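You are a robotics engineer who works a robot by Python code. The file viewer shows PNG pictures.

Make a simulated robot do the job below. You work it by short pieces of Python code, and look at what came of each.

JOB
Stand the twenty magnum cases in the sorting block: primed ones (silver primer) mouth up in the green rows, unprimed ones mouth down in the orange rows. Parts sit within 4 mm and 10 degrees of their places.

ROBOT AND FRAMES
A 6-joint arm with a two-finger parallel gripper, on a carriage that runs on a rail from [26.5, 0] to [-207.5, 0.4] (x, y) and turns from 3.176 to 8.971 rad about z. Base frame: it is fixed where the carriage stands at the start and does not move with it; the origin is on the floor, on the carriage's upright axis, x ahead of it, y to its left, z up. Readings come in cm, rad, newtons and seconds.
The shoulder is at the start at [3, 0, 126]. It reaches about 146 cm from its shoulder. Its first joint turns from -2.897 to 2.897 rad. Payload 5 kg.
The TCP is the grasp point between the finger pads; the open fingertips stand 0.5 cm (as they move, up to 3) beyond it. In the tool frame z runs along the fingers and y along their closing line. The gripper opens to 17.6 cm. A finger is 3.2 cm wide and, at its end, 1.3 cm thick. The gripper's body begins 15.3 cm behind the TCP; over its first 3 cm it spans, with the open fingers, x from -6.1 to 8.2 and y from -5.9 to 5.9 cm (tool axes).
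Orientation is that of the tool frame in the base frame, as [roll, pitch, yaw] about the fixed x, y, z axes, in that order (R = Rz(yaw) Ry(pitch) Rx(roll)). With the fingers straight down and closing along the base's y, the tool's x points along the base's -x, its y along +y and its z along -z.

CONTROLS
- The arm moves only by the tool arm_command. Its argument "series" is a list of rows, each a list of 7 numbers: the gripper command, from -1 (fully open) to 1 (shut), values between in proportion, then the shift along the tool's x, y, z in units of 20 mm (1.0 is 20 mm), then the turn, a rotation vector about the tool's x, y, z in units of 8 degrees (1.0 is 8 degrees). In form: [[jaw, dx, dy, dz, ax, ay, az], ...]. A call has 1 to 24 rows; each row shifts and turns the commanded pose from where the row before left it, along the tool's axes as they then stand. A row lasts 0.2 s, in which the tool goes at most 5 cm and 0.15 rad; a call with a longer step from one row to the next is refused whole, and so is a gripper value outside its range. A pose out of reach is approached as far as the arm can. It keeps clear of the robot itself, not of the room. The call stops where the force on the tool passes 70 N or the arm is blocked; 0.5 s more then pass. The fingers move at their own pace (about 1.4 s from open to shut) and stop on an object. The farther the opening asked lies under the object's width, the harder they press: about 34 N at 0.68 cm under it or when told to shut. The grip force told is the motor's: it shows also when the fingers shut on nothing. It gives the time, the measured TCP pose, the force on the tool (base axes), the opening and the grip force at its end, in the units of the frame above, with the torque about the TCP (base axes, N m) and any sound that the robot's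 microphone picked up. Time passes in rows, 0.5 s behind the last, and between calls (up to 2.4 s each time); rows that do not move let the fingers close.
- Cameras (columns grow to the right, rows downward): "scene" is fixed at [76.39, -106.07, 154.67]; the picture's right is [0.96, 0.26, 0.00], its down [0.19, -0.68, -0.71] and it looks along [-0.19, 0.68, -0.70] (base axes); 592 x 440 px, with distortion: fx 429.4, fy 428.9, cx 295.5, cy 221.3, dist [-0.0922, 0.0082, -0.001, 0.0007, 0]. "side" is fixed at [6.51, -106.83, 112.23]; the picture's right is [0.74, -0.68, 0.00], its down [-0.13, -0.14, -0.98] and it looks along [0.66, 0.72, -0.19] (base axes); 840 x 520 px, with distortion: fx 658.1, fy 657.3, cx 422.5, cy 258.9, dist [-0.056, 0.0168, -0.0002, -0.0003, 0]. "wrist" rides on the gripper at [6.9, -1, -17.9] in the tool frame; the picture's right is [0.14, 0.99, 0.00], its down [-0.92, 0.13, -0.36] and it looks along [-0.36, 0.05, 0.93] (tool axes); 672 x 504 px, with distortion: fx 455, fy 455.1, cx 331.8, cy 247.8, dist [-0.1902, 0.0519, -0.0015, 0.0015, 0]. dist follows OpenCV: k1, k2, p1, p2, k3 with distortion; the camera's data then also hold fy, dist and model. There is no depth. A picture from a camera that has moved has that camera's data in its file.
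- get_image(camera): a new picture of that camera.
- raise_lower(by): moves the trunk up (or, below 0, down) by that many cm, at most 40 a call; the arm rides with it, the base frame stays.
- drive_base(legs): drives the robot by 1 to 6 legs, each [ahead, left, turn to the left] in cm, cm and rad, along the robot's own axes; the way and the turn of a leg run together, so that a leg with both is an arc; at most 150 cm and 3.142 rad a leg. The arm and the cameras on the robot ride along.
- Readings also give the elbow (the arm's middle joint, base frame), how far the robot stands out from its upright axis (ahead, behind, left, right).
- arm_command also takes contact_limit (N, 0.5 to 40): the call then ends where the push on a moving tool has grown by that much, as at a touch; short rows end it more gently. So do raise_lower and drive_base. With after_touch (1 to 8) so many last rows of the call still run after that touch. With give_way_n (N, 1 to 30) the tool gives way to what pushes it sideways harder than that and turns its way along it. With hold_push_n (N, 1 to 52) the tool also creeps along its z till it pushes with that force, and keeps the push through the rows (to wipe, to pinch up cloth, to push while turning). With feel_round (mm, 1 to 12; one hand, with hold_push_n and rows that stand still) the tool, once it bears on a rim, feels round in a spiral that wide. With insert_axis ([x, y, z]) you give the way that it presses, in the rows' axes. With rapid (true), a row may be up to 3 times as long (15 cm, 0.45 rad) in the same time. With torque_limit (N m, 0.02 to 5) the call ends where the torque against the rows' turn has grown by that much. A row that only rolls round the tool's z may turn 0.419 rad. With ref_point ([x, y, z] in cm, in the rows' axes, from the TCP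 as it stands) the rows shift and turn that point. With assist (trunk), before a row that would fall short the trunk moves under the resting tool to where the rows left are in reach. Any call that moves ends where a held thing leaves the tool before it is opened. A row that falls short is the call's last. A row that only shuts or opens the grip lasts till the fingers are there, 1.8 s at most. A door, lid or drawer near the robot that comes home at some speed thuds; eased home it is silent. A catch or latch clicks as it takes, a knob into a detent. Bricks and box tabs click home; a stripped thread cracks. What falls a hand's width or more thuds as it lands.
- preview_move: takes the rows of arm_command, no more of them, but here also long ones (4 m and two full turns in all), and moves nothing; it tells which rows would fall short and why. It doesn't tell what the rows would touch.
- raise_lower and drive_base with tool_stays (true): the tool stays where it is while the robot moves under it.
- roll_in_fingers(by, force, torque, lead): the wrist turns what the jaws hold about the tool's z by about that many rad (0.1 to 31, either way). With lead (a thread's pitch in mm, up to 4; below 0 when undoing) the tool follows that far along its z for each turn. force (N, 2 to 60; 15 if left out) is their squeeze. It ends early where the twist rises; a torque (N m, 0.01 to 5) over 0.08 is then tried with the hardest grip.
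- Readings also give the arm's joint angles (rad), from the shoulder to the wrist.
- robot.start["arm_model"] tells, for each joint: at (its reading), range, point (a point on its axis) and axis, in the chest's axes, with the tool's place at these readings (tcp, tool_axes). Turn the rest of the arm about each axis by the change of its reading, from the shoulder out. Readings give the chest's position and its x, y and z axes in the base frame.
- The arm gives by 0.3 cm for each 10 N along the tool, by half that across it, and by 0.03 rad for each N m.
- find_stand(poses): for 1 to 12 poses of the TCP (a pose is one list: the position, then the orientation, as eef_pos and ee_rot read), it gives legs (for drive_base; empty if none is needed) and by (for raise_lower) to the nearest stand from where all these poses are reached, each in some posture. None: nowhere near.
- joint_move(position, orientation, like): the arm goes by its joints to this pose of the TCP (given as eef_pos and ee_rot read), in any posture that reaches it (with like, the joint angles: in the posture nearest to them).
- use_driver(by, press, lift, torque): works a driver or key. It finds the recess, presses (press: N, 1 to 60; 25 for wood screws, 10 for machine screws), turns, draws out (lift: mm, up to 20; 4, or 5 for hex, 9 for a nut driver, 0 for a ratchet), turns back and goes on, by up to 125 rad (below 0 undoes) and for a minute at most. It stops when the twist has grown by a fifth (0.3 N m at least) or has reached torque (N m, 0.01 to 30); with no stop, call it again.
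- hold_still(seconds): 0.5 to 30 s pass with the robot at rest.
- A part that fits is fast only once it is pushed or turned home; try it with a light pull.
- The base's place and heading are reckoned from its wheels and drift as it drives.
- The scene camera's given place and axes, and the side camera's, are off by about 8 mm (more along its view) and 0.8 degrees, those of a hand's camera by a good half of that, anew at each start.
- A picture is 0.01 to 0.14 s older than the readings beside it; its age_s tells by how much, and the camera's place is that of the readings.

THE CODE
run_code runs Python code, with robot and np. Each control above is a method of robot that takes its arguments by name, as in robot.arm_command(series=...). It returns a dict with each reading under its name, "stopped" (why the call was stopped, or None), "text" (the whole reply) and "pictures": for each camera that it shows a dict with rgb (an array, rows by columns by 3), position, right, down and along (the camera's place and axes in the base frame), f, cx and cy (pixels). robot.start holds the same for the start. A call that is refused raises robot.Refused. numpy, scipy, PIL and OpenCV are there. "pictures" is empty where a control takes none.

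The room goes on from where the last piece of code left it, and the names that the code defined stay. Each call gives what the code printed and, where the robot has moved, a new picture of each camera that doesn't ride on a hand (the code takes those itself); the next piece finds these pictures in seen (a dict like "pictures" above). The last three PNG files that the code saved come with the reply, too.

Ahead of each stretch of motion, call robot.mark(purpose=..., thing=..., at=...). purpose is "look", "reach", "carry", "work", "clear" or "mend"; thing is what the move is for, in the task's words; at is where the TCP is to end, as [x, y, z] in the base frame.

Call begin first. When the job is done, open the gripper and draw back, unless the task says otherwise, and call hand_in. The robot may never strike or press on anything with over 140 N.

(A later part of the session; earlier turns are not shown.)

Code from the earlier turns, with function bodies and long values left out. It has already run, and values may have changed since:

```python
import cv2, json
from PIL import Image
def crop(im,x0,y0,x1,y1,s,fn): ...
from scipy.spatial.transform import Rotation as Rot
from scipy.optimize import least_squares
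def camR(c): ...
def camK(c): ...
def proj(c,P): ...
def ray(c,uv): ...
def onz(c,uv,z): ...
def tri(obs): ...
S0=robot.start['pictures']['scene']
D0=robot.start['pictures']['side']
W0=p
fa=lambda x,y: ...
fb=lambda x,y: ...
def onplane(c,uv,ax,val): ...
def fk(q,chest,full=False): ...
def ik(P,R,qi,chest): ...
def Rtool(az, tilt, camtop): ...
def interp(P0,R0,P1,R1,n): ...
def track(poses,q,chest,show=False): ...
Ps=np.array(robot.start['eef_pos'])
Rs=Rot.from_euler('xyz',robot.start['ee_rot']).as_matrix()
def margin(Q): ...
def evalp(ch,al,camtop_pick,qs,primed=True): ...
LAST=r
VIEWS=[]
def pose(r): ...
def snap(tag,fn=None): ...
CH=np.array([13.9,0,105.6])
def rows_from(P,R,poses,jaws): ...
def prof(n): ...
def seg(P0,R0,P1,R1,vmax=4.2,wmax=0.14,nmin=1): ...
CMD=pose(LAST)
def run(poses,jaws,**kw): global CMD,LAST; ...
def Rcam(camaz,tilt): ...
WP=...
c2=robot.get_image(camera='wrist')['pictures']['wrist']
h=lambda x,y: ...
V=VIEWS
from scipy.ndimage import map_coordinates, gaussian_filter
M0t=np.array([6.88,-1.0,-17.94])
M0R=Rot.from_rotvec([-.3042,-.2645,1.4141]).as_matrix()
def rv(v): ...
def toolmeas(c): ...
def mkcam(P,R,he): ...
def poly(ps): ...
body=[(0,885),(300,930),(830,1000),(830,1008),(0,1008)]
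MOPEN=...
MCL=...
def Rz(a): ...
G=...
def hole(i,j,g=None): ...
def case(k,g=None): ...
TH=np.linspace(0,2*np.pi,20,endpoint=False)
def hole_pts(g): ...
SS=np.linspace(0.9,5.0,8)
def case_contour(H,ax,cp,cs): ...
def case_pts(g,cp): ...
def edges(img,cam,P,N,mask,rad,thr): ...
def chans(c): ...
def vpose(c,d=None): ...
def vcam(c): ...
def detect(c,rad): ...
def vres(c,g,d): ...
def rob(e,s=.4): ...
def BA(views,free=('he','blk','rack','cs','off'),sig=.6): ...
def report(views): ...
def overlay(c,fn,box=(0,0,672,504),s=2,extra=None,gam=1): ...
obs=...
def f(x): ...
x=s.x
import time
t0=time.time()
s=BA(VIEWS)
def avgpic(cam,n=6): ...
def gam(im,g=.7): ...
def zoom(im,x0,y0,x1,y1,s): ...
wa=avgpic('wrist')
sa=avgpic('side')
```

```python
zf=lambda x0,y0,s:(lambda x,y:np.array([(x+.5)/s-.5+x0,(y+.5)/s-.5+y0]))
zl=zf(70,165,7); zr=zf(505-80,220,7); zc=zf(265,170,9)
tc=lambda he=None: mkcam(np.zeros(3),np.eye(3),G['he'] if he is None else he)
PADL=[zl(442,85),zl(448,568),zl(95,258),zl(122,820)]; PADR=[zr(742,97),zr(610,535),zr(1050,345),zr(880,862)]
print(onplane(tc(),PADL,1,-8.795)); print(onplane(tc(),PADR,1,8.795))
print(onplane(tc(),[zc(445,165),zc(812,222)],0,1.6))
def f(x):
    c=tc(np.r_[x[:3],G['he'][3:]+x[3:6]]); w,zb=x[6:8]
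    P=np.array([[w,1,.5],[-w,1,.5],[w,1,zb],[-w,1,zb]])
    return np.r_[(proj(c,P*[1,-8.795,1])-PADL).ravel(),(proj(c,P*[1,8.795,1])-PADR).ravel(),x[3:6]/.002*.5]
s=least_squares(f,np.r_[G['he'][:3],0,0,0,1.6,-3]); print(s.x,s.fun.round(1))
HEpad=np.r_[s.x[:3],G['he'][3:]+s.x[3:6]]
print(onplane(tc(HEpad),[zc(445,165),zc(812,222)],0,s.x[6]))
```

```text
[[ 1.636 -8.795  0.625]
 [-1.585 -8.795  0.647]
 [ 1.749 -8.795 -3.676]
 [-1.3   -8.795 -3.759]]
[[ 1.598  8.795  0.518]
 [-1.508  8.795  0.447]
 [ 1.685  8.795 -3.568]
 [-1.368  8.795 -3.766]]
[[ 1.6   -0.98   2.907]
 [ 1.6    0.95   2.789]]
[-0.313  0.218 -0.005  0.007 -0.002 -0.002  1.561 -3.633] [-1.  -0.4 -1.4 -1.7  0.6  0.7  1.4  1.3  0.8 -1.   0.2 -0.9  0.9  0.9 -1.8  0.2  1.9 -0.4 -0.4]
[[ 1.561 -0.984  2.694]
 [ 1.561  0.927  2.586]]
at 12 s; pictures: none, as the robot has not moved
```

```python
for X in (1.7,1.8,1.9,2.0):
    o=onplane(tc(),[h(71,392),h(1237,553)],0,X); c_=onplane(tc(),[h(529,411),h(815,452)],0,X)
    print(X,o.ravel(),c_.ravel(),(o[1,1]-o[0,1])-(c_[1,1]-c_[0,1]),(c_[:,2]-o[:,2]))
# side camera pose from the model
def fitfixed(c0,obs):
    def mk(x):
        d=dict(c0); R_=rv(x[3:])@camR(c0).T; d.update(position=c0['position']+x[:3],right=R_[:,0],down=R_[:,1],along=R_[:,2]); return d
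    s=least_squares(lambda x:np.r_[np.concatenate([(proj(mk(x),P)[0]-uv)/.4 for P,uv in obs]),x[:3]/.8,x[3:]/.012],np.zeros(6)); print(s.x,np.round(s.fun[:-6]*.4,1)); return mk(s.x)
z7=zf(455,305,7)
D1=fitfixed(D0,[(hole(0,0),fb(360,328)),(hole(0,4),fb(160,258)),(hole(3,0),fb(516,273)),(hole(3,4),fb(315,211)),(case(0)[0],z7(877,584)),(case(9)[0],z7(84,253)),(case(10)[0],z7(1215,410)),(case(19)[0],z7(396,122)),(case(5)[0],z7(397,382)),(case(15)[0],z7(722,237))])
S1=fitfixed(S0,[(hole(0,0),fa(160,276)),(hole(0,4),fa(196,119)),(hole(3,0),fa(337,304)),(hole(3,4),fa(360,143)),(case(0)[0],fa(434,702)),(case(9)[0],fa(595,265)),(case(10)[0],fa(684,769)),(case(19)[0],fa(809,302))])
P3,R3=vpose(V[3]); z10=zf(465,205,10)
for zt in (2.7,3.0):
    print(zt,(proj(D1,[P3+R3@np.array(v) for v in ([-1.6,-.96,zt],[1.6,-.96,zt],[-1.6,.96,zt],[1.6,.96,zt])])-[465,205]+.5)*10)
Rk=Rz(G['rack'][2]); loc=lambda P,k=9:(np.atleast_2d(P)-case(k)[0])@Rk
z5=zf(410,20,5); z9=zf(540,330,9)
c2=vcam(V[2]); c3=vcam(V[3])
Image.fromarray(zoom(gam(wa,.6),220,90,340,210,9)).save('a.png')
Image.fromarray(zoom(gam(wa,.6),320,0,450,120,9)).save('b.png')
Image.fromarray(zoom(gam(V[1]['rgb'],.6),310,330,480,490,7)).save('c.png')
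```

```text
1.7 [  1.7   -10.739  -3.603   1.7    10.586  -3.75 ] [ 1.7   -2.749 -1.239  1.7    2.797 -1.339] 15.779317239232826 [2.364 2.412]
1.8 [  1.8   -10.545  -3.884   1.8    10.362  -4.028] [ 1.8   -2.711 -1.566  1.8    2.726 -1.663] 15.470257773388214 [2.318 2.365]
1.9 [  1.9   -10.351  -4.164   1.9    10.138  -4.305] [ 1.9   -2.674 -1.893  1.9    2.655 -1.988] 15.1611983075436 [2.271 2.317]
2.0 [  2.    -10.157  -4.444   2.      9.915  -4.582] [ 2.    -2.636 -2.219  2.     2.584 -2.312] 14.852138841698986 [2.225 2.27 ]
[-0.606  0.252 -0.409  0.01  -0.002  0.001] [-0.2 -0.2  0.1  0.1 -0.1 -0.1  0.3  0.1 -0.   0.4  0.1 -0.1  0.2 -0.2 -0.1 -0.1 -0.1  0.2 -0.3 -0.2]
[-0.672 -0.278 -0.243 -0.001  0.002  0.003] [ 0.1  0.2 -0.1 -0.1 -0.   0.3 -0.   0.  -0.2 -0.2  0.1 -0.5  0.   0.1  0.1  0.1]
2.7 [[320.157 774.101]
 [369.855 779.978]
 [428.606 782.663]
 [475.802 788.352]]
3.0 [[318.765 791.507]
 [368.503 796.939]
 [427.214 800.18 ]
 [474.45  805.417]]
at 12 s; pictures: a.png, b.png, c.png
```

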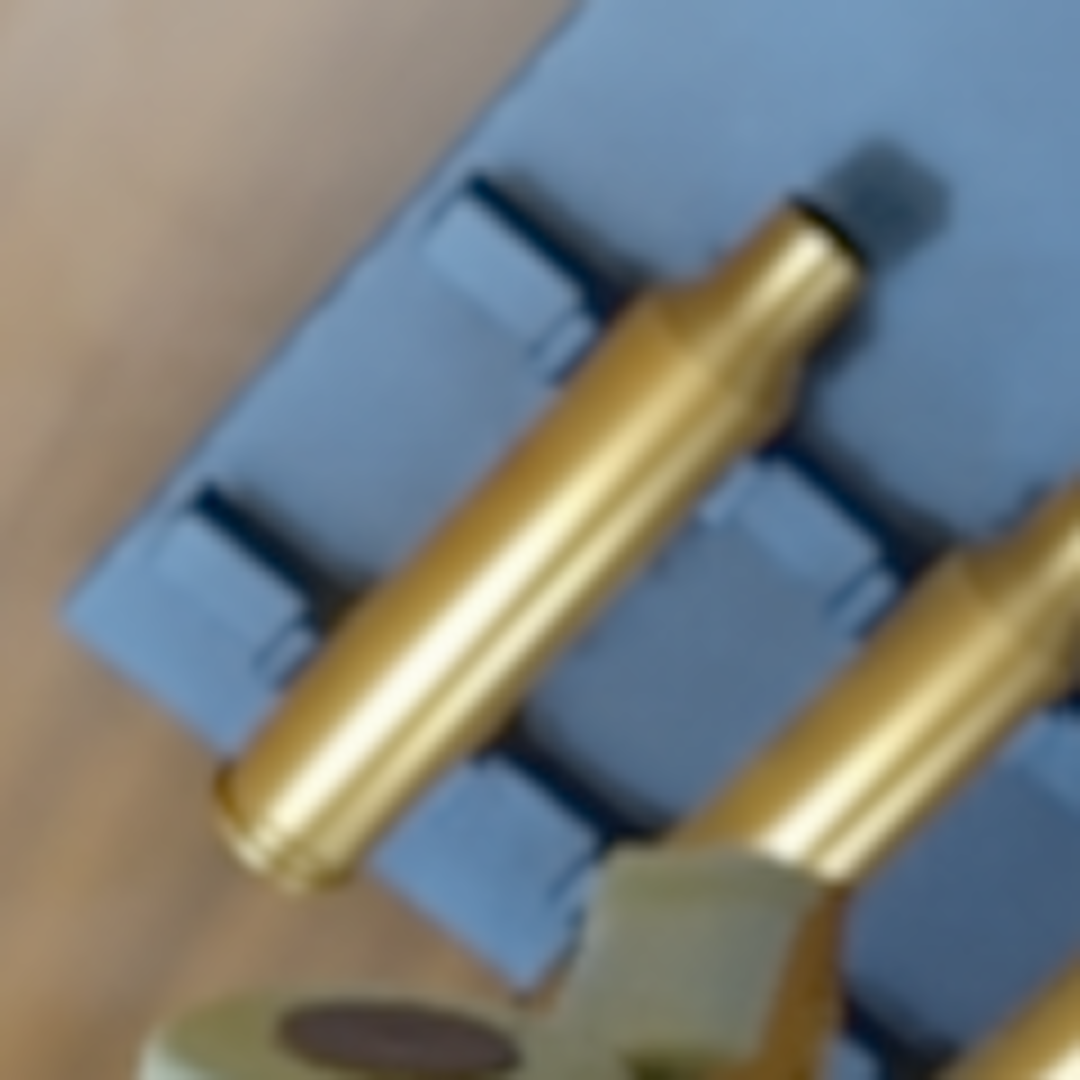

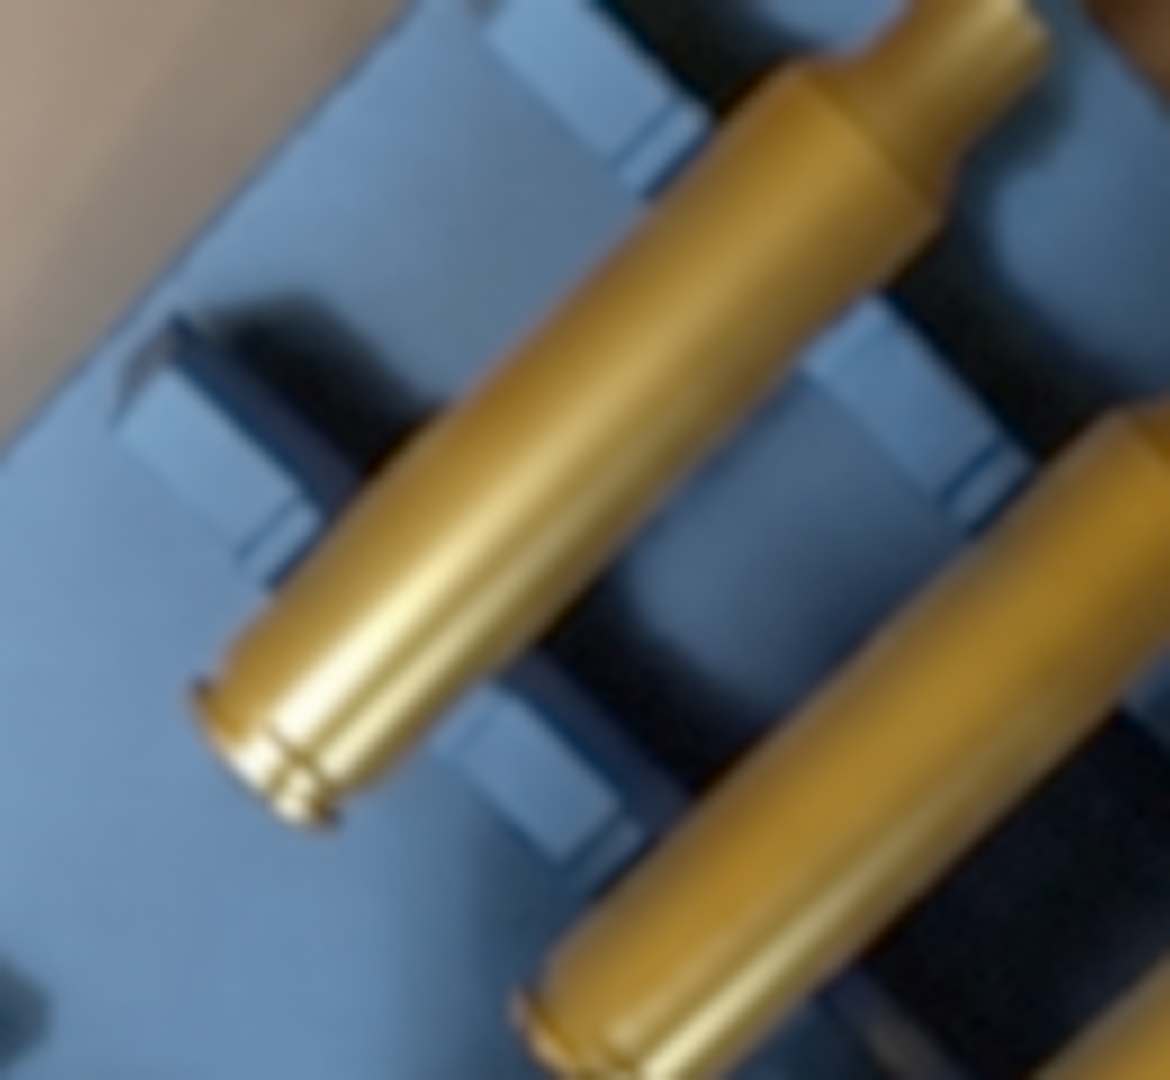

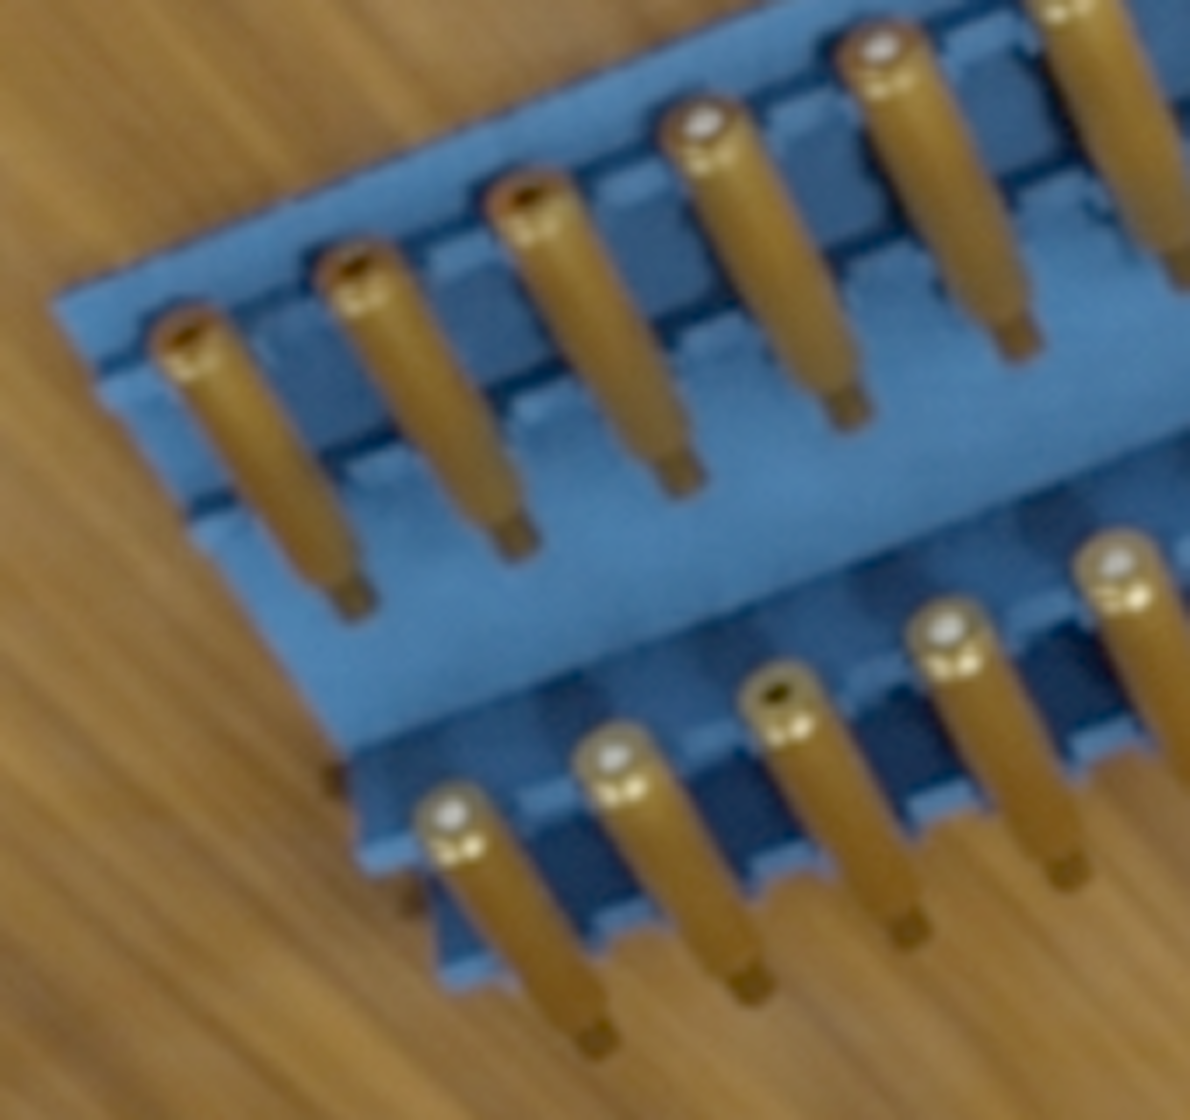

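```python
za=zf(220,90,9); zb=zf(320,0,9)
for n,k,a,b in [('b rib1 h',19,zb(118,428),z5(868,205)),('b rib1 m',19,zb(165,365),z5(905,210)),('b rib2 h',19,zb(485,38),z5(1068,247)),
  ('f rib2 h',9,za(420,245),z5(415,120)),('f rib2 m',9,za(465,197),z5(458,125)),('f rib1 m',9,za(197,510),z5(238,88)),('plate',9,za(58,617),z5(105,58)),
  ('b lip2 h (b8)',18,zb(950,510),z5(1010,520)),('f lip2 h (f8)',8,za(835,622),z5(367,400)),('b lip1 h (b8)',18,zb(565,875),z5(812,485))]:
    P,e=tri([(c3,a),(c2,b)]); print(n,loc(P,k),e)
print(loc(onz(c3,[zb(790,62),zb(945,205),zb(850,55),zb(965,145)],G['rack'][6]),19))
for n,k,uv in [('rib top b0 end',10,z9(890,350)),('rib top b0 end',10,z9(935,368)),('rib foot',10,z9(930,510)),('rib2 top',10,z9(1058,335))]:
    # on the end plane of the rack
    d=ray(D1,uv)[0]@Rk; o=loc(D1['position'],k)[0]
    for X in ((1.0,) if 'rib2' not in n else (4.1,)): print(n,o+d*(X-o[0])/d[0])
```

```text
b rib1 h [[ 0.822  2.024 -0.953]] [array([-0.2, -0.1]), array([-0. ,  0.2])]
b rib1 m [[ 1.347  2.074 -0.801]] [array([0., 0.]), array([ 0., -0.])]
b rib2 h [[ 4.183  2.024 -0.827]] [array([-0.2, -0.2]), array([-0. ,  0.2])]
f rib2 h [[ 4.198  2.064 -0.896]] [array([-0.1, -0.1]), array([-0. ,  0.2])]
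f rib2 m [[ 4.797  2.082 -0.656]] [array([-0.3, -0.2]), array([-0. ,  0.3])]
f rib1 m [[ 1.402  2.072 -0.785]] [array([-0.5, -0.3]), array([-0. ,  0.6])]
plate [[-0.498  2.258 -1.619]] [array([-0.2, -0.1]), array([-0. ,  0.2])]
b lip2 h (b8) [[ 4.213  0.895 -0.297]] [array([-0.2, -0.1]), array([0. , 0.1])]
f lip2 h (f8) [[ 4.196  0.845 -0.447]] [array([-0., -0.]), array([0., 0.])]
b lip1 h (b8) [[ 0.801  0.891 -0.397]] [array([0.2, 0.2]), array([-0. , -0.2])]
[[ 5.393  0.666  0.   ]
 [ 5.476 -0.628  0.   ]
 [ 5.677  0.436  0.   ]
 [ 5.807 -0.451  0.   ]]
rib top b0 end [ 1.    -1.102 -0.738]
rib top b0 end [ 1.    -2.024 -0.775]
rib foot [ 1.    -2.108 -3.209]
rib2 top [ 4.1   -2.043 -0.824]
at 12 s; pictures: none, as the robot has not moved
```

```python
ZT=2.95; LC=6.6
def locate(c,rads=(4,2,1.5)):
    for rad in rads:
        detect(c,rad); HP=hole_pts(G)[0][c['eh'][0]]; CP=case_pts(G,vcam(c)['position'])[0][c['ec'][0]]
        PP=np.vstack([HP,CP]); uv=np.vstack([c['eh'][1],c['ec'][1]]); n=np.vstack([c['eh'][2],c['ec'][2]])
        if len(PP)==0: return vpose(c)
        s=least_squares(lambda d:np.r_[rob(((proj(mkcam(*vpose(c,d),G['he']),PP)-uv)*n).sum(1),.25*rad)/.6,d/np.array([.07]*3+[.0015]*3)],c['d'],x_scale=[1,1,1,.03,.03,.03]); c['d']=s.x
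    c['fit']=(len(HP),len(CP),round(float(np.median(np.abs(s.fun[:-6]))*.6),2))
    return vpose(c)
GONE=[]; FILLED=[]
def look(tag,navg=3,mask=None,rads=(4,2,1.5)):
    c=snap(tag); c['rgb']=np.clip(avgpic('wrist',navg)+.5,0,255).astype(np.uint8)
    c['Pm'],c['Rm']=toolmeas(c); c['d']=np.zeros(6); c['mask']=MCL if mask is None else mask; c['gone']=list(GONE); c['filled']=list(FILLED); c['cmd']=CMD
    P,R=locate(c,rads)
    print(tag,'fit',c.get('fit'),'true-meas',c['d'][:3],np.round(1000*c['d'][3:],1),'true-cmd',P-CMD[0],np.round(1000*Rot.from_matrix(R@CMD[1].T).as_rotvec(),1))
    return c
def grasp_pose(k,primed,tilt):
    H,ax=case(k); az=np.degrees(G['rack'][2]); t=np.tan(np.radians(tilt))
    if primed: R=Rcam(az,tilt); sc=6.2; d=0.22+(sc-4.75)*t
    else: R=Rcam(az+180,tilt); sc=0.0; d=0.22+(0.8-sc)*t
    return H+sc*ax-[0,0,d]-R@np.array([1.6,0,ZT]),R
for c,w in zip(V[1:4],WP):
    P,R=vpose(c); print(P-w[0],np.round(1000*Rot.from_matrix(R@w[1].T).as_rotvec(),1))
Pg,Rg=grasp_pose(19,True,20); print(Pg,ik(Pg,Rg,LAST['joint angles'],CH))
UP=np.array([0,0,1.])
s=seg(*CMD,Pg+2.4*UP,Rg)
print(robot.preview_move(series=rows_from(*CMD,s+[(Pg,Rg)],[.805]*30))['text'])
robot.mark(purpose='reach',thing='primed magnum case',at=Pg.round(1).tolist())
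r=run(s,.805); c=look('pre19'); overlay(c,'a.png')
```

```text
[-0.002 -0.173 -0.052] [-7.9  6.  -0.3]
[ 0.057 -0.062 -0.114] [-4.6  4.5 -1.9]
[ 0.1   -0.197 -0.119] [-4.3  5.2 -4.7]
[101.357 -33.161  81.566] (array([ 0.352,  1.069,  0.   ,  1.035, -0.062,  1.382,  2.986]), np.float64(1.4025449118951602e-10))
every row is in reach
t 13.8 stop None err [ 0.003 -0.349 -0.156] rot [-1. 10. -1.] fk [-0.017 -0.397 -0.126] gap 1.68 grip 0.0 F [-0.4, -0.1, -0.2] q [ 0.354  1.058  0.     1.012 -0.066  1.424  2.986] chest 105.64
pre19 fit (349, 229, 0.24) true-meas [ 0.095 -0.005 -0.   ] [-1.  -0.9  0.1] true-cmd [ 0.09  -0.33  -0.163] [-2.1  9.6 -1.4]
at 14 s; pictures: scene, side, a.png
```

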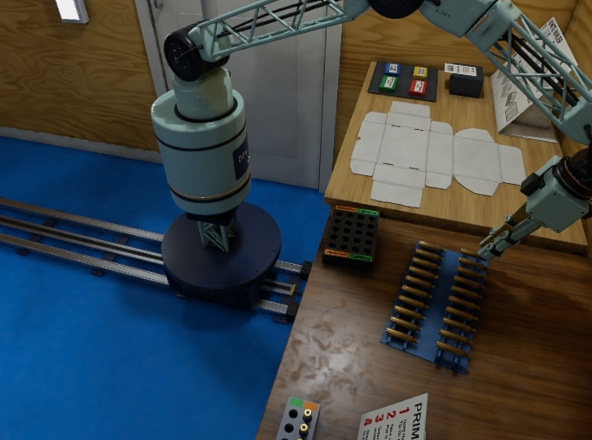

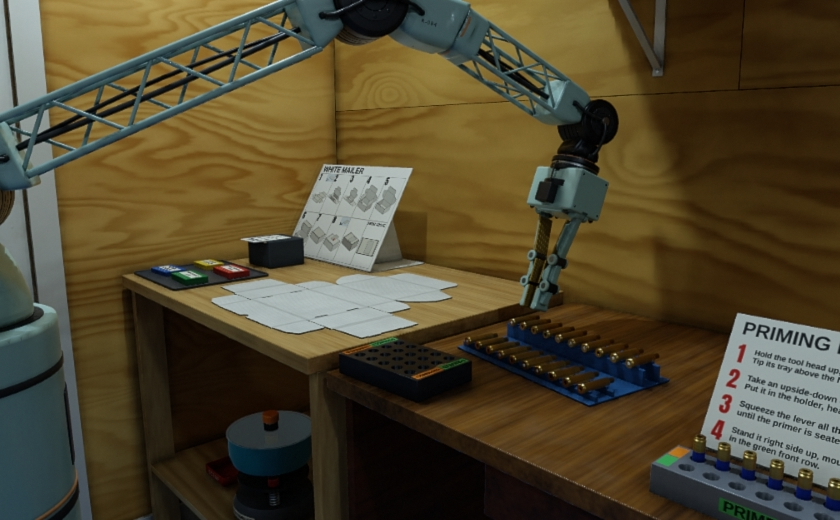

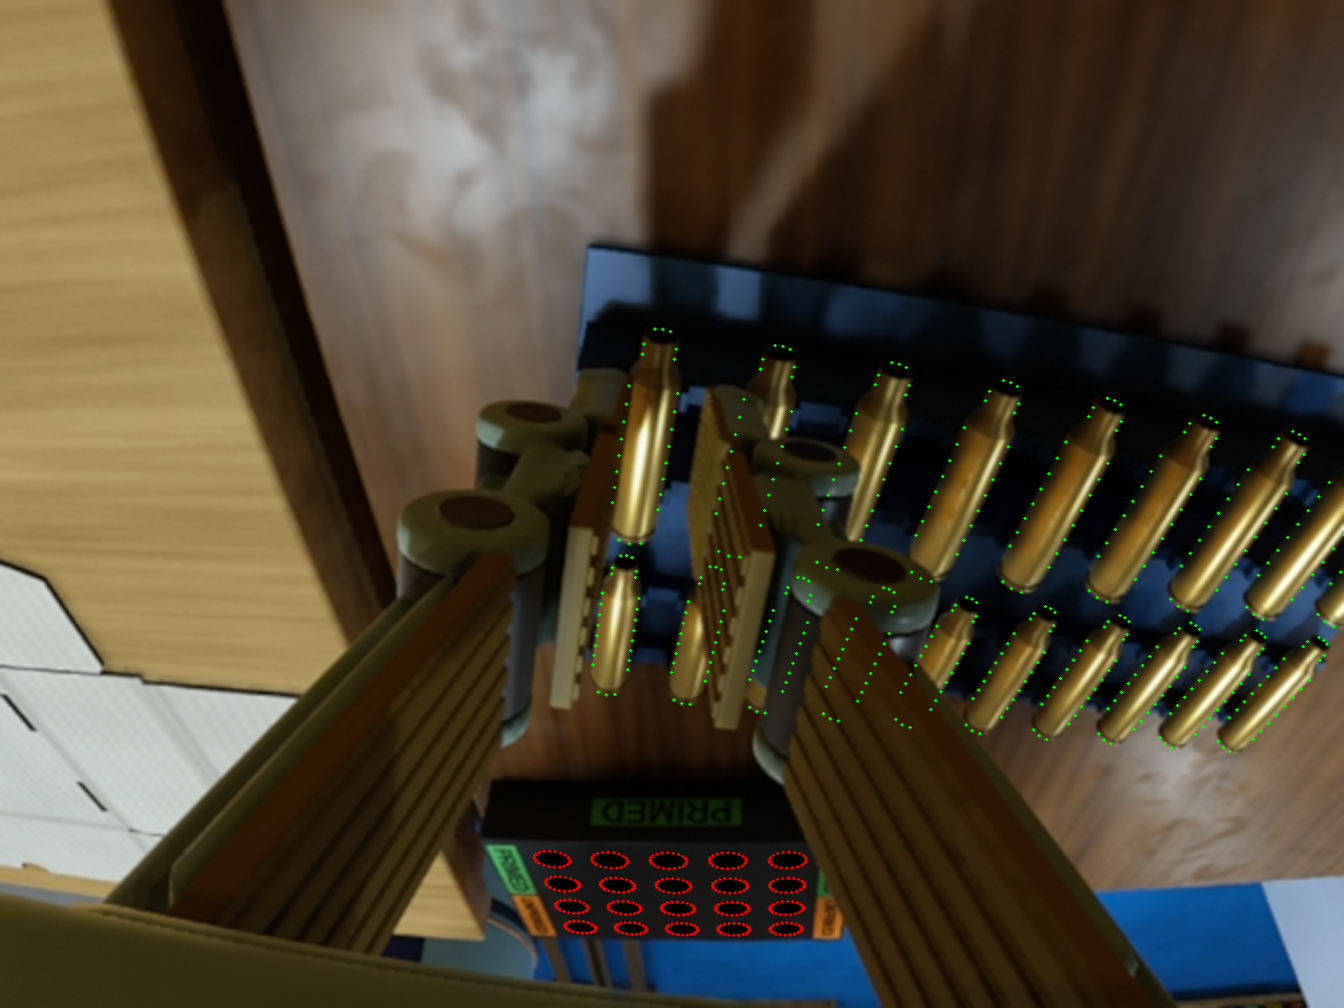

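```python
TIPP=np.array([[1.6,-8.795,.5],[-1.6,-8.795,.5],[1.6,8.795,.5],[-1.6,8.795,.5]]); TIPU=np.array(PADL[:2]+PADR[:2])
from scipy.sparse import lil_matrix
def BA(views,free=('he','blk','rack','cs'),sig=.6,nf=8):
    x0=np.concatenate([G[k].ravel() for k in free]+[c['d'] for c in views]); ng=len(x0)-6*len(views)
    def un(x):
        g=dict(G); o=0
        for k in free: g[k]=x[o:o+G[k].size].reshape(G[k].shape); o+=G[k].size
        return g,x[o:].reshape(-1,6)
    def parts(x):
        g,D=un(x); cl=onplane(tc(g['he']),[zc(445,165),zc(812,222)],2,ZT)
        o=[np.r_[g['he']/np.array([.35]*3+[.007]*3),(g['off']/[.1,.05,.01]).ravel(),(proj(tc(g['he']),TIPP)-TIPU).ravel()/.7,cl[:,1].mean()/.03,(g['blk'][4]-2.8)/.003,(g['rack'][3]-3)/.003]]
        for c,d in zip(views,D): o.append(np.concatenate([rob(e)/sig for e in vres(c,g,d)]+[d/np.array([.055]*3+[.0012]*3)]))
        return o
    def jac(x):
        p0=parts(x); f0=np.concatenate(p0); J=np.zeros((len(f0),len(x))); e=np.cumsum([len(a) for a in p0]); hh=1e-6
        for i in range(ng):
            y=x.copy(); y[i]+=hh; J[:,i]=(np.concatenate(parts(y))-f0)/hh
        for i in range(6):
            y=x.copy(); y[ng+i::6]+=hh; df=(np.concatenate(parts(y))-f0)/hh
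            for v in range(len(views)): J[e[v]:e[v+1],ng+6*v+i]=df[e[v]:e[v+1]]
        return J
    s=least_squares(lambda x:np.concatenate(parts(x)),x0,jac=jac,x_scale='jac',max_nfev=nf); g,D=un(s.x); G.update(g)
    for c,d in zip(views,D): c['d']=d
    return s
G['off']=np.zeros((20,3))
for it in range(2):
    for c in VIEWS: detect(c,1.5)
    s=BA(VIEWS)
report(VIEWS); print('sd',np.sqrt(np.diag(np.linalg.inv(s.jac.T@s.jac)))[:23])
print(onplane(tc(),[zc(445,165),zc(812,222)],0,1.6),onplane(tc(),PADL[:2],1,-8.795),onplane(tc(),PADR[:2],1,8.795))
def tips(P,R,k,gap):
    return loc([P+R@np.array([x,y,ZT]) for x in (1.6,-1.6) for y in (-gap/2,gap/2)],k)
print(tips(*vpose(VIEWS[-1]),19,1.68))
```

```text
he [-0.1073, 0.1228, -0.0589, -0.0023, -0.0002, -0.0053]
blk [65.6188, -38.3283, 78.7521, 0.0499, 2.7971, 0.8566]
rack [81.1705, -56.9749, -0.173, 2.9979, 10.0484, 77.2363, 79.0305]
cs [6.5877, 0.6582, 0.6428, 0.4119]
stand [(399, 0.18), (256, 0.24)] [-0.017 -0.02   0.002] [-0.5  0.8 -0.7]
v1 [(394, 0.08), (340, 0.16)] [-0.056  0.03   0.   ] [-0.6 -0.3  0.7]
v2 [(391, 0.16), (350, 0.16)] [ 0.004 -0.036 -0.015] [-0.3 -0.3 -0.4]
v3 [(116, 0.1), (335, 0.18)] [-0.002  0.023  0.02 ] [0.2 0.5 0.2]
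pre19 [(353, 0.2), (225, 0.28)] [ 0.07   0.004 -0.008] [-0.6 -0.2  0.2]
sd [0.022 0.026 0.033 0.001 0.001 0.001 0.029 0.031 0.045 0.001 0.002 0.002 0.035 0.031 0.001 0.002 0.015 0.047 0.046 0.011 0.004 0.004 0.004]
[[ 1.6   -1.012  2.759]
 [ 1.6    0.913  2.651]] [[ 1.629 -8.795  0.468]
 [-1.585 -8.795  0.502]] [[ 1.576  8.795  0.495]
 [-1.537  8.795  0.418]]
[[ 6.32   0.482  1.438]
 [ 6.318 -1.198  1.444]
 [ 3.324  0.49   2.562]
 [ 3.322 -1.19   2.568]]
at 14 s; pictures: none, as the robot has not moved
```

```python
ZT=2.87
def descend(Pt,Rt,jaw,first=0.35,n=3,**kw):
    P,R=CMD; dz=P[2]-Pt[2]
    hs=np.r_[dz-first,np.linspace(dz-first,0,n+1)[1:]]
    return run([(Pt+z*UP,Rt) for z in hs],jaw,**kw)
CMD=vpose(VIEWS[-1]); Pg,Rg=grasp_pose(19,True,20)
r=descend(Pg,Rg,.805,contact_limit=4)
c=look('at19'); print(tips(*vpose(c),19,1.68)); overlay(c,'a.png',(240,130,440,330),5,gam=.7)
```

```text
t 15.6 stop stopped in row 4: the force on the tool changed by as much as was asked; the commanded pose now lies on the row's line, as far along as the tool got err [-0.008  0.205 -0.037] rot [ 1. -6. -1.] fk [-0.14  -0.021  0.156] gap 1.72 grip 0.2 F [0.6, -0.5, 0.1] q [ 0.353  1.061  0.     1.051 -0.059  1.368  2.985] chest 105.64
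at19 fit (268, 200, 0.22) true-meas [-0.015 -0.105  0.075] [ 0.4  0.4 -0.2] true-cmd [-0.034 -0.191  0.116] [ 0.1  0.9 -0. ]
[[ 6.173  0.86  -0.664]
 [ 6.174 -0.82  -0.668]
 [ 3.161  0.857  0.415]
 [ 3.161 -0.823  0.411]]
at 16 s; pictures: scene, side, a.png
```

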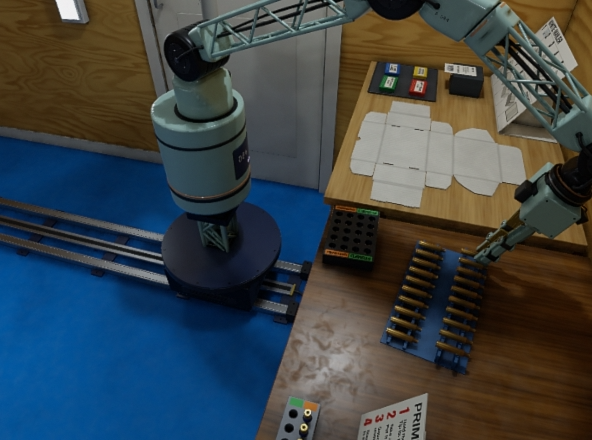

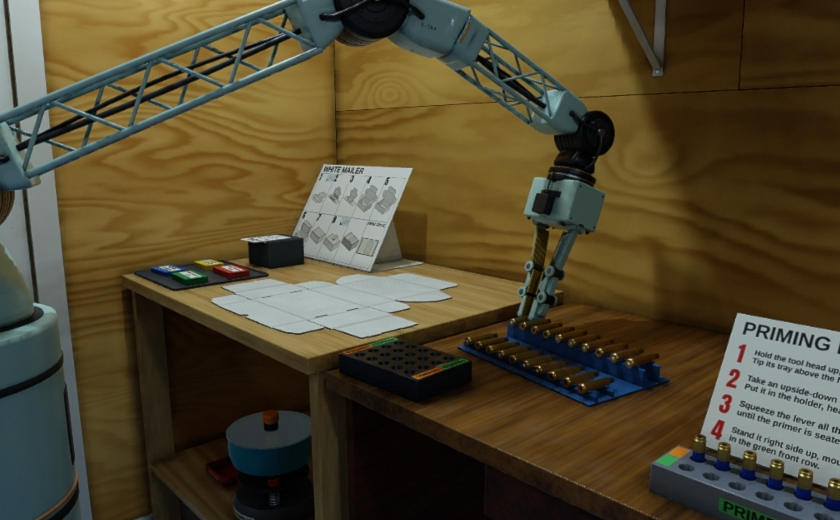

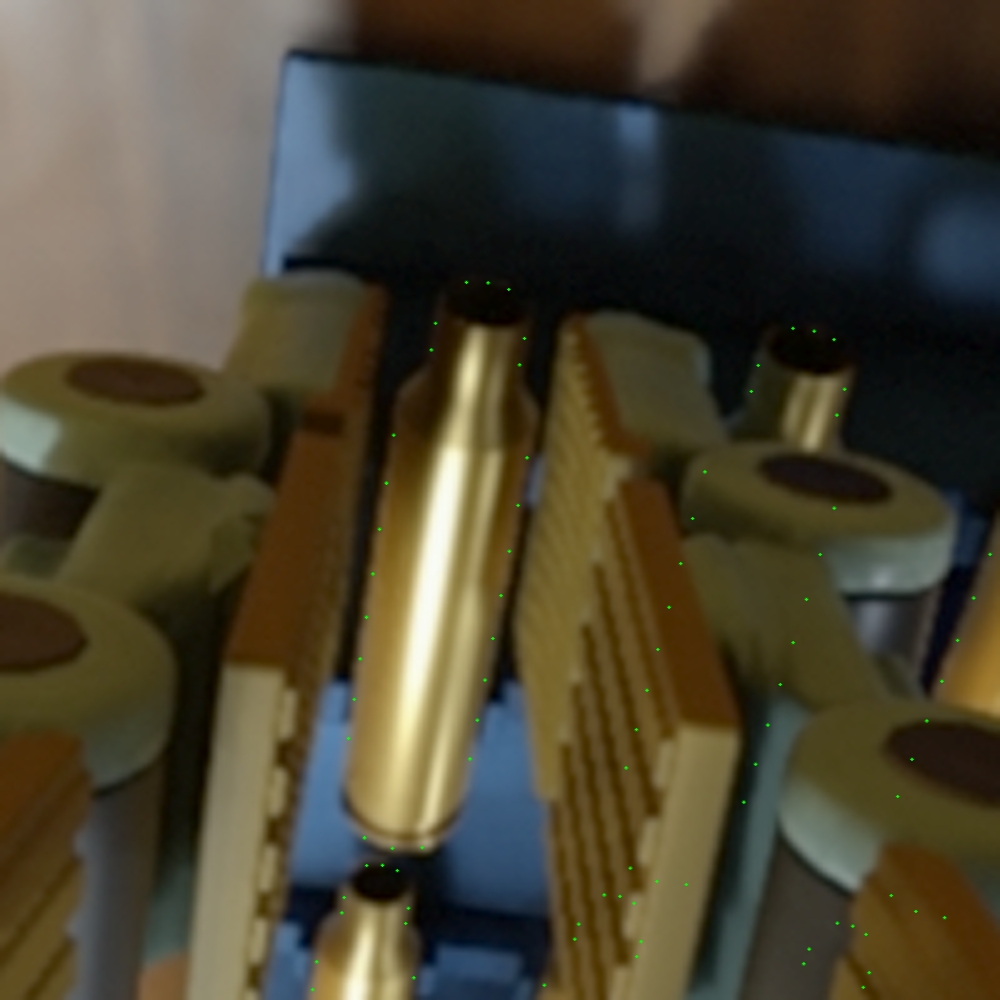

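```python
CMD=vpose(VIEWS[-1])
JG=0.905
robot.mark(purpose='reach',thing='primed magnum case',at=CMD[0].round(1).tolist())
r=run([CMD],JG)
c=look('grip19'); print(tips(*vpose(c),19,r['finger_gap'])); overlay(c,'a.png',(240,130,440,330),5,gam=.7)
```

```text
t 16.4 stop None err [ 0.034  0.201 -0.116] rot [ 0. -3. -0.] fk [-0.099 -0.035  0.077] gap 1.32 grip 18.0 F [-0.5, 0.6, -0.2] q [ 0.353  1.061  0.     1.051 -0.059  1.368  2.985] chest 105.64
grip19 fit (265, 194, 0.22) true-meas [-0.01  -0.132  0.084] [ 0.5  1.3 -0.7] true-cmd [ 0.009 -0.014  0.002] [ 0.5 -0.3 -0.7]
[[ 6.186  0.669 -0.662]
 [ 6.185 -0.651 -0.666]
 [ 3.173  0.668  0.416]
 [ 3.172 -0.652  0.412]]
at 16 s; pictures: scene, side, a.png
```

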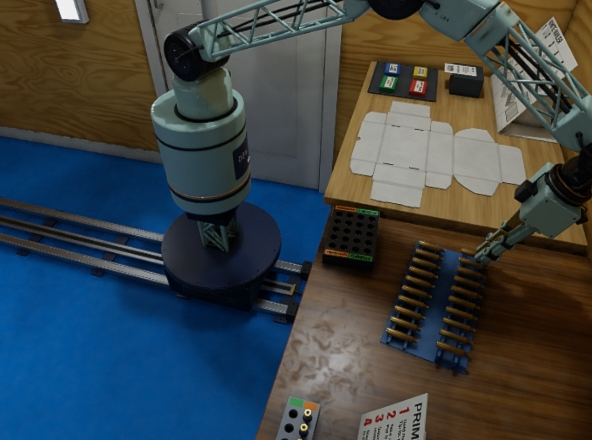

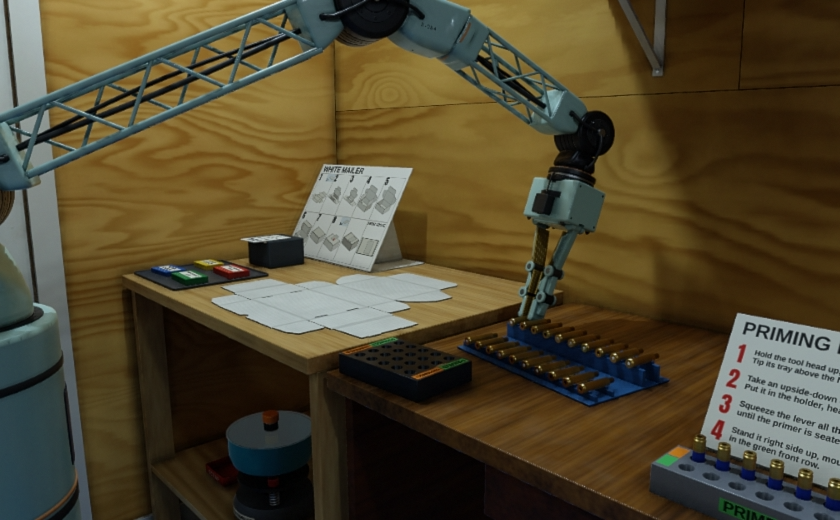

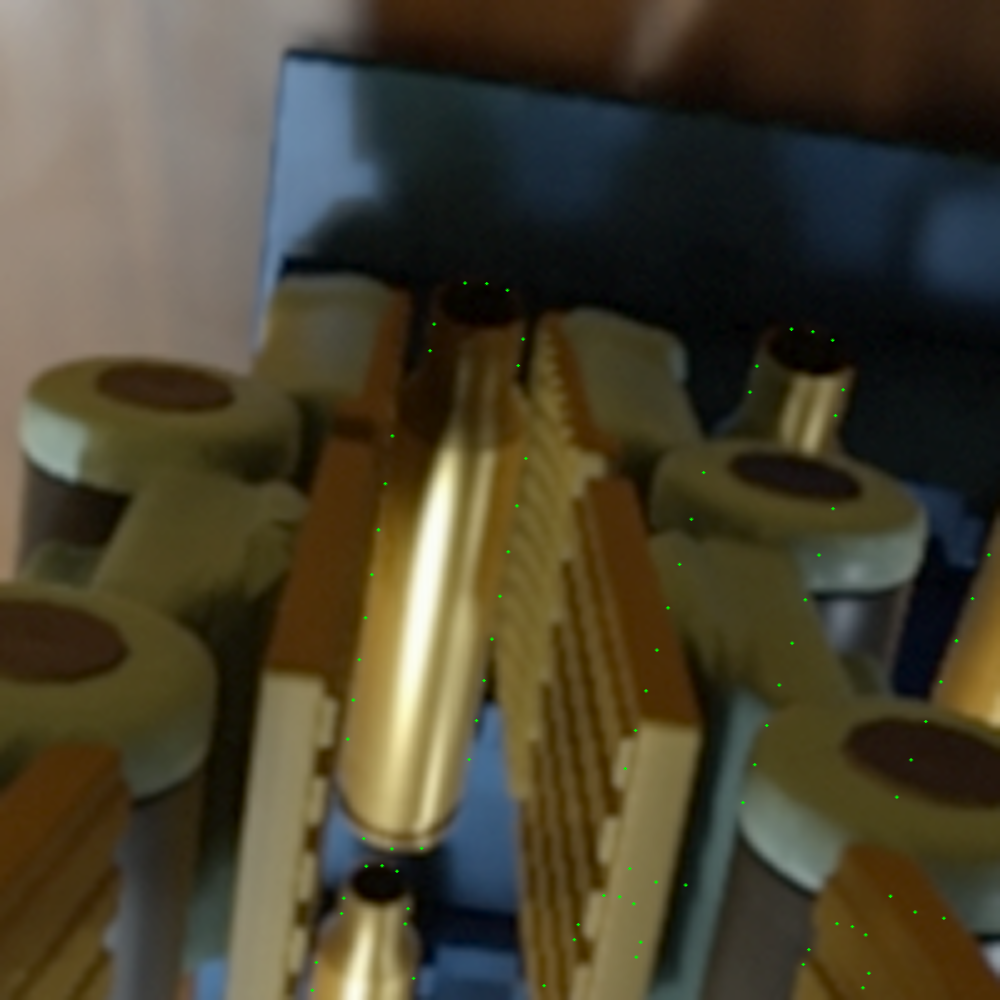

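```python
BAZ=np.degrees(G['blk'][3])+45
def inhand(c,k):
    P,R=vpose(c); H,ax=case(k); Ht=R.T@(H-P); at=R.T@ax
    Ht[1]=0; at[1]=0; return Ht,at/np.linalg.norm(at)
def place_pose(IH,primed,ij,hgt):
    Ht,at=IH; low=Ht if primed else Ht+LC*at; upt=at if primed else -at
    yt=np.array([0,1.,0]); R0=Rtool(BAZ,70,True); yw=R0[:,1]
    R=np.c_[UP,yw,np.cross(UP,yw)]@np.c_[upt,yt,np.cross(upt,yt)].T
    return hole(*ij)+hgt*UP-R@low,R
def hand_pts(gap):
    p_=[[x,sg*(gap/2+y),z] for sg in (1,-1) for x in (-1.6,-.8,0,.8,1.6) for y in (0,.65,1.3) for z in (2.95,2,1,0)]
    p_+=[[x,sg*(gap/2+y),z] for sg in (1,-1) for x in (-1.8,0,1.8) for y in (0,1.4,2.9) for z in (-1.4,-3.5,-6,-10)]
    p_+=[[x,y,z] for x in (-6.1,0,8.2) for y in (-5.9,0,5.9) for z in (-15.3,-19,-24)]
    return np.array(p_)
def segdist(X,A,B):
    d=B-A; t=np.clip(((X[:,None]-A)*d).sum(2)/(d*d).sum(1),0,1); return np.linalg.norm(X[:,None]-(A+t[...,None]*d),axis=2).min(1)
def boxdist(X,o,yaw,lo,hi):
    Y=(X-o)@Rz(yaw); return np.linalg.norm(np.maximum(np.maximum(np.array(lo)-Y,Y-np.array(hi)),0),axis=1)
def clearance(P,R,gap,IH=None):
    X=hand_pts(gap); rad=np.zeros(len(X))
    if IH is not None: X=np.vstack([X,IH[0]+np.linspace(.4,LC-.4,9)[:,None]*IH[1]]); rad=np.r_[rad,[.7]*9]
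    X=P+X@R.T; A=[];B=[]
    for k in range(20):
        if k not in GONE: H,ax=case(k); A.append(H+.5*ax); B.append(H+6.1*ax)
    for n in FILLED: o=hole(*divmod(n,5)); A.append(o); B.append(o+3.5*UP)
    d=segdist(X,np.array(A),np.array(B))-.68 if A else np.full(len(X),99.)
    d=np.minimum(d,boxdist(X,hole(0,0),G['blk'][3],[-1.5,-3,-4],[9.9,14.2,0]))
    for k in (0,10): d=np.minimum(d,boxdist(X,case(k)[0],G['rack'][2],[.8,-2.1,-4],[4.8,29.1,-.35]))
    d=np.minimum(d,np.where(X[:,0]>61,X[:,2]-np.where(X[:,1]>-22,77.5,75.7),99))
    d=np.minimum(d,boxdist(X,np.zeros(3),0,[63,-95,70],[95,-72,91]))
    return (d-rad).min()
TIPC=np.array([0,0,ZT])
def ramp(n,a,b,e=2.5):
    # progress over rows a..b-1 of n
    m=b-a; v=np.minimum(np.minimum(np.arange(m)+1,m-np.arange(m))/e,1.0)
    return np.r_[np.zeros(a),np.cumsum(v)/v.sum(),np.ones(n-b)]
def arc(P0,R0,P1,R1,zc,n,a=2,b=2,nu=5,nd=5,back=None):
    A=P0+R0@TIPC; B=P1+R1@TIPC; w=Rot.from_matrix(R1@R0.T).as_rotvec()
    hh=ramp(n,a,n-b,4); rr=ramp(n,a,n-b,2); i=np.arange(1,n+1)
    su=np.sin(np.pi/2*np.clip((i-.35)/(nu-.35),0,1)); sd_=np.sin(np.pi/2*np.clip((n-i)/nd,0,1))**1.3
    out=[]
    for k in range(n):
        X=A+(B-A)*hh[k]; X[2]=zc+(A[2]-zc)*(1-su[k])+(B[2]-zc)*(1-sd_[k]); R=rv(w*rr[k])@R0
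        out.append((X-R@TIPC,R))
    return out
def okrows(P,R,poses):
    a=np.array(rows_from(P,R,poses,[0]*len(poses))); return np.linalg.norm(a[:,1:4],axis=1).max()*2<=4.7 and np.radians(8*np.linalg.norm(a[:,4:],axis=1).max())<=.147
def plan(P0,R0,P1,R1,gap,IH=None,need=1.1,**kw):
    z0=max((P0+R0@TIPC)[2],(P1+R1@TIPC)[2])
    for dz in np.arange(1.5,12,.5):
        for n in range(14,25):
            ps=arc(P0,R0,P1,R1,z0+dz,n,**kw)
            if okrows(P0,R0,ps): break
        else: raise RuntimeError('too long')
        a,b=kw.get('a',2),kw.get('b',2); dense=[]
        for k in range(a,n-b): dense+=interp(*ps[k-1],*ps[k],2)
        cl=np.array([clearance(P,R,gap,IH) for P,R in dense]); lim=np.minimum(need,np.minimum(.5+.25*np.arange(len(cl)),.7+.25*np.arange(len(cl))[::-1]))
        if (cl>=lim).all(): print('plan n',n,'dz',dz,'clear',cl[1::2].round(1)); return ps
    raise RuntimeError('no clear path')
def heldpts(c,IH):
    P,R=vpose(c); return case_contour(P+R@IH[0],R@IH[1],vcam(c)['position'],G['cs'])[0]
cg=VIEWS[-1]; IH=inhand(cg,19); print(IH); GONE.append(19); CMD=vpose(cg)
Pp,Rp=place_pose(IH,True,(3,4),0.9); ps=plan(*CMD,Pp,Rp,1.32,IH)
Q=track(ps,np.array(LAST['joint angles']),CH); print(Q[[0,5,10,15,-1]])
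print(robot.preview_move(series=rows_from(*CMD,ps,[JG]*30))['text'])
print([round(clearance(*place_pose(IH,True,(3,4),z),1.32),2) for z in (0,-1,-2,-2.8)])
```

```text
(array([-4.447,  0.   ,  4.329]), array([ 0.942,  0.   , -0.337]))
plan n 18 dz 1.5 clear [4.1 5.3 5.8 5.7 5.2 4.8 4.9 5.7 5.1 3.5 2.4 2.1 1.8 1.4]
[[ 0.353  1.051  0.     1.04  -0.058  1.39   2.983  0.   ]
 [ 0.463  0.74   0.     1.589  0.233  0.856  2.452  0.   ]
 [ 0.754  0.647  0.     2.099  1.225  0.771  0.878  0.   ]
 [ 0.994  0.878  0.     2.166  1.28   1.254  0.1    0.   ]
 [ 0.994  0.89   0.     2.164  1.283  1.251  0.089  0.   ]]
every row is in reach
[np.float64(3.15), np.float64(2.15), np.float64(1.15), np.float64(0.35)]
at 16 s; pictures: scene, side
```

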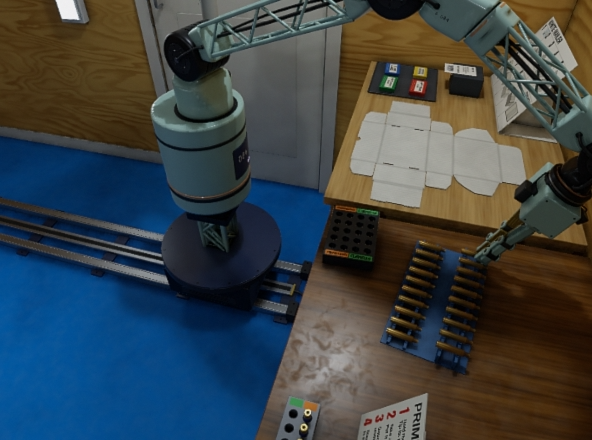

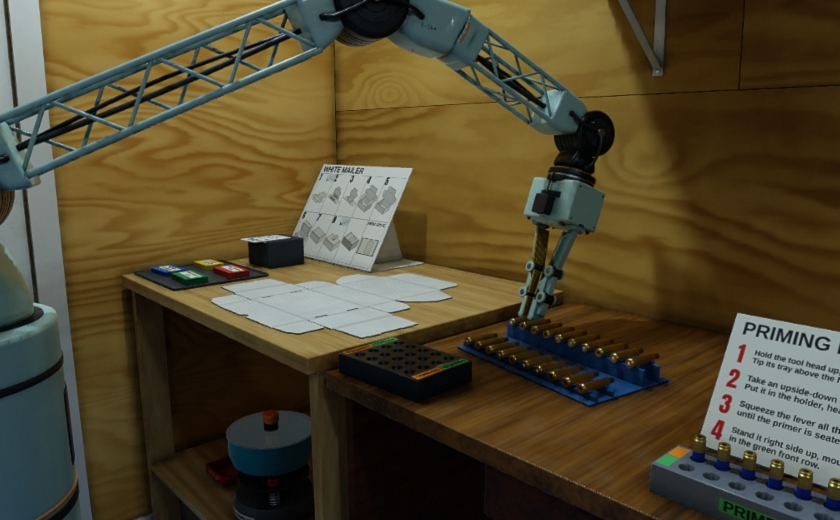

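```python
def plan(P0,R0,P1,R1,gap,IH=None,need=1.5,dz0=2.5,**kw):
    z0=max((P0+R0@TIPC)[2],(P1+R1@TIPC)[2])
    for dz in np.arange(dz0,12,.5):
        for n in range(14,25):
            ps=arc(P0,R0,P1,R1,z0+dz,n,**kw)
            if okrows(P0,R0,ps): break
        else: raise RuntimeError('too long')
        a,b=kw.get('a',2),kw.get('b',2); dense=[]
        for k in range(a,n-b): dense+=interp(*ps[k-1],*ps[k],2)
        cl=np.array([clearance(P,R,gap,IH) for P,R in dense]); lim=np.minimum(need,np.minimum(.5+.25*np.arange(len(cl)),.8+.25*np.arange(len(cl))[::-1]))
        if (cl>=lim).all(): print('plan n',n,'dz',dz,'clear',cl[1::2].round(1)); return ps
    raise RuntimeError('no clear path')
ps=plan(*CMD,Pp,Rp,1.32,IH)
robot.mark(purpose='carry',thing='primed magnum case, mouth up into a green row',at=place_pose(IH,True,(3,4),-2.7)[0].round(1).tolist())
r=run(ps,JG)
c=look('ins19'); P,R=vpose(c); print('low end - hole',P+R@IH[0]-hole(3,4),R@IH[1])
overlay(c,'a.png',extra=[(heldpts(c,IH),(0,255,255))]); overlay(c,'b.png',(240,150,440,350),5,extra=[(heldpts(c,IH),(0,255,255))],gam=.7)
```

```text
plan n 18 dz 2.5 clear [4.9 6.1 6.6 6.7 6.2 5.8 5.8 6.5 5.8 4.3 3.4 3.  2.5 1.9]
t 20.4 stop None err [-0.042  0.116 -0.048] rot [-5. -1.  4.] fk [-0.085 -0.054  0.019] gap 1.32 grip 18.1 F [0.1, 0.3, -0.7] q [0.995 0.89  0.    2.164 1.281 1.25  0.084] chest 105.64
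ins19 fit (85, 137, 0.3) true-meas [-0.031 -0.232 -0.143] [ 0.  -1.3  0.3] true-cmd [-0.114 -0.115 -0.157] [-4.2 -2.7  4.1]
low end - hole [-0.107 -0.132  0.74 ] [-0.003  0.004  1.   ]
at 20 s; pictures: scene, side, a.png, b.png
```

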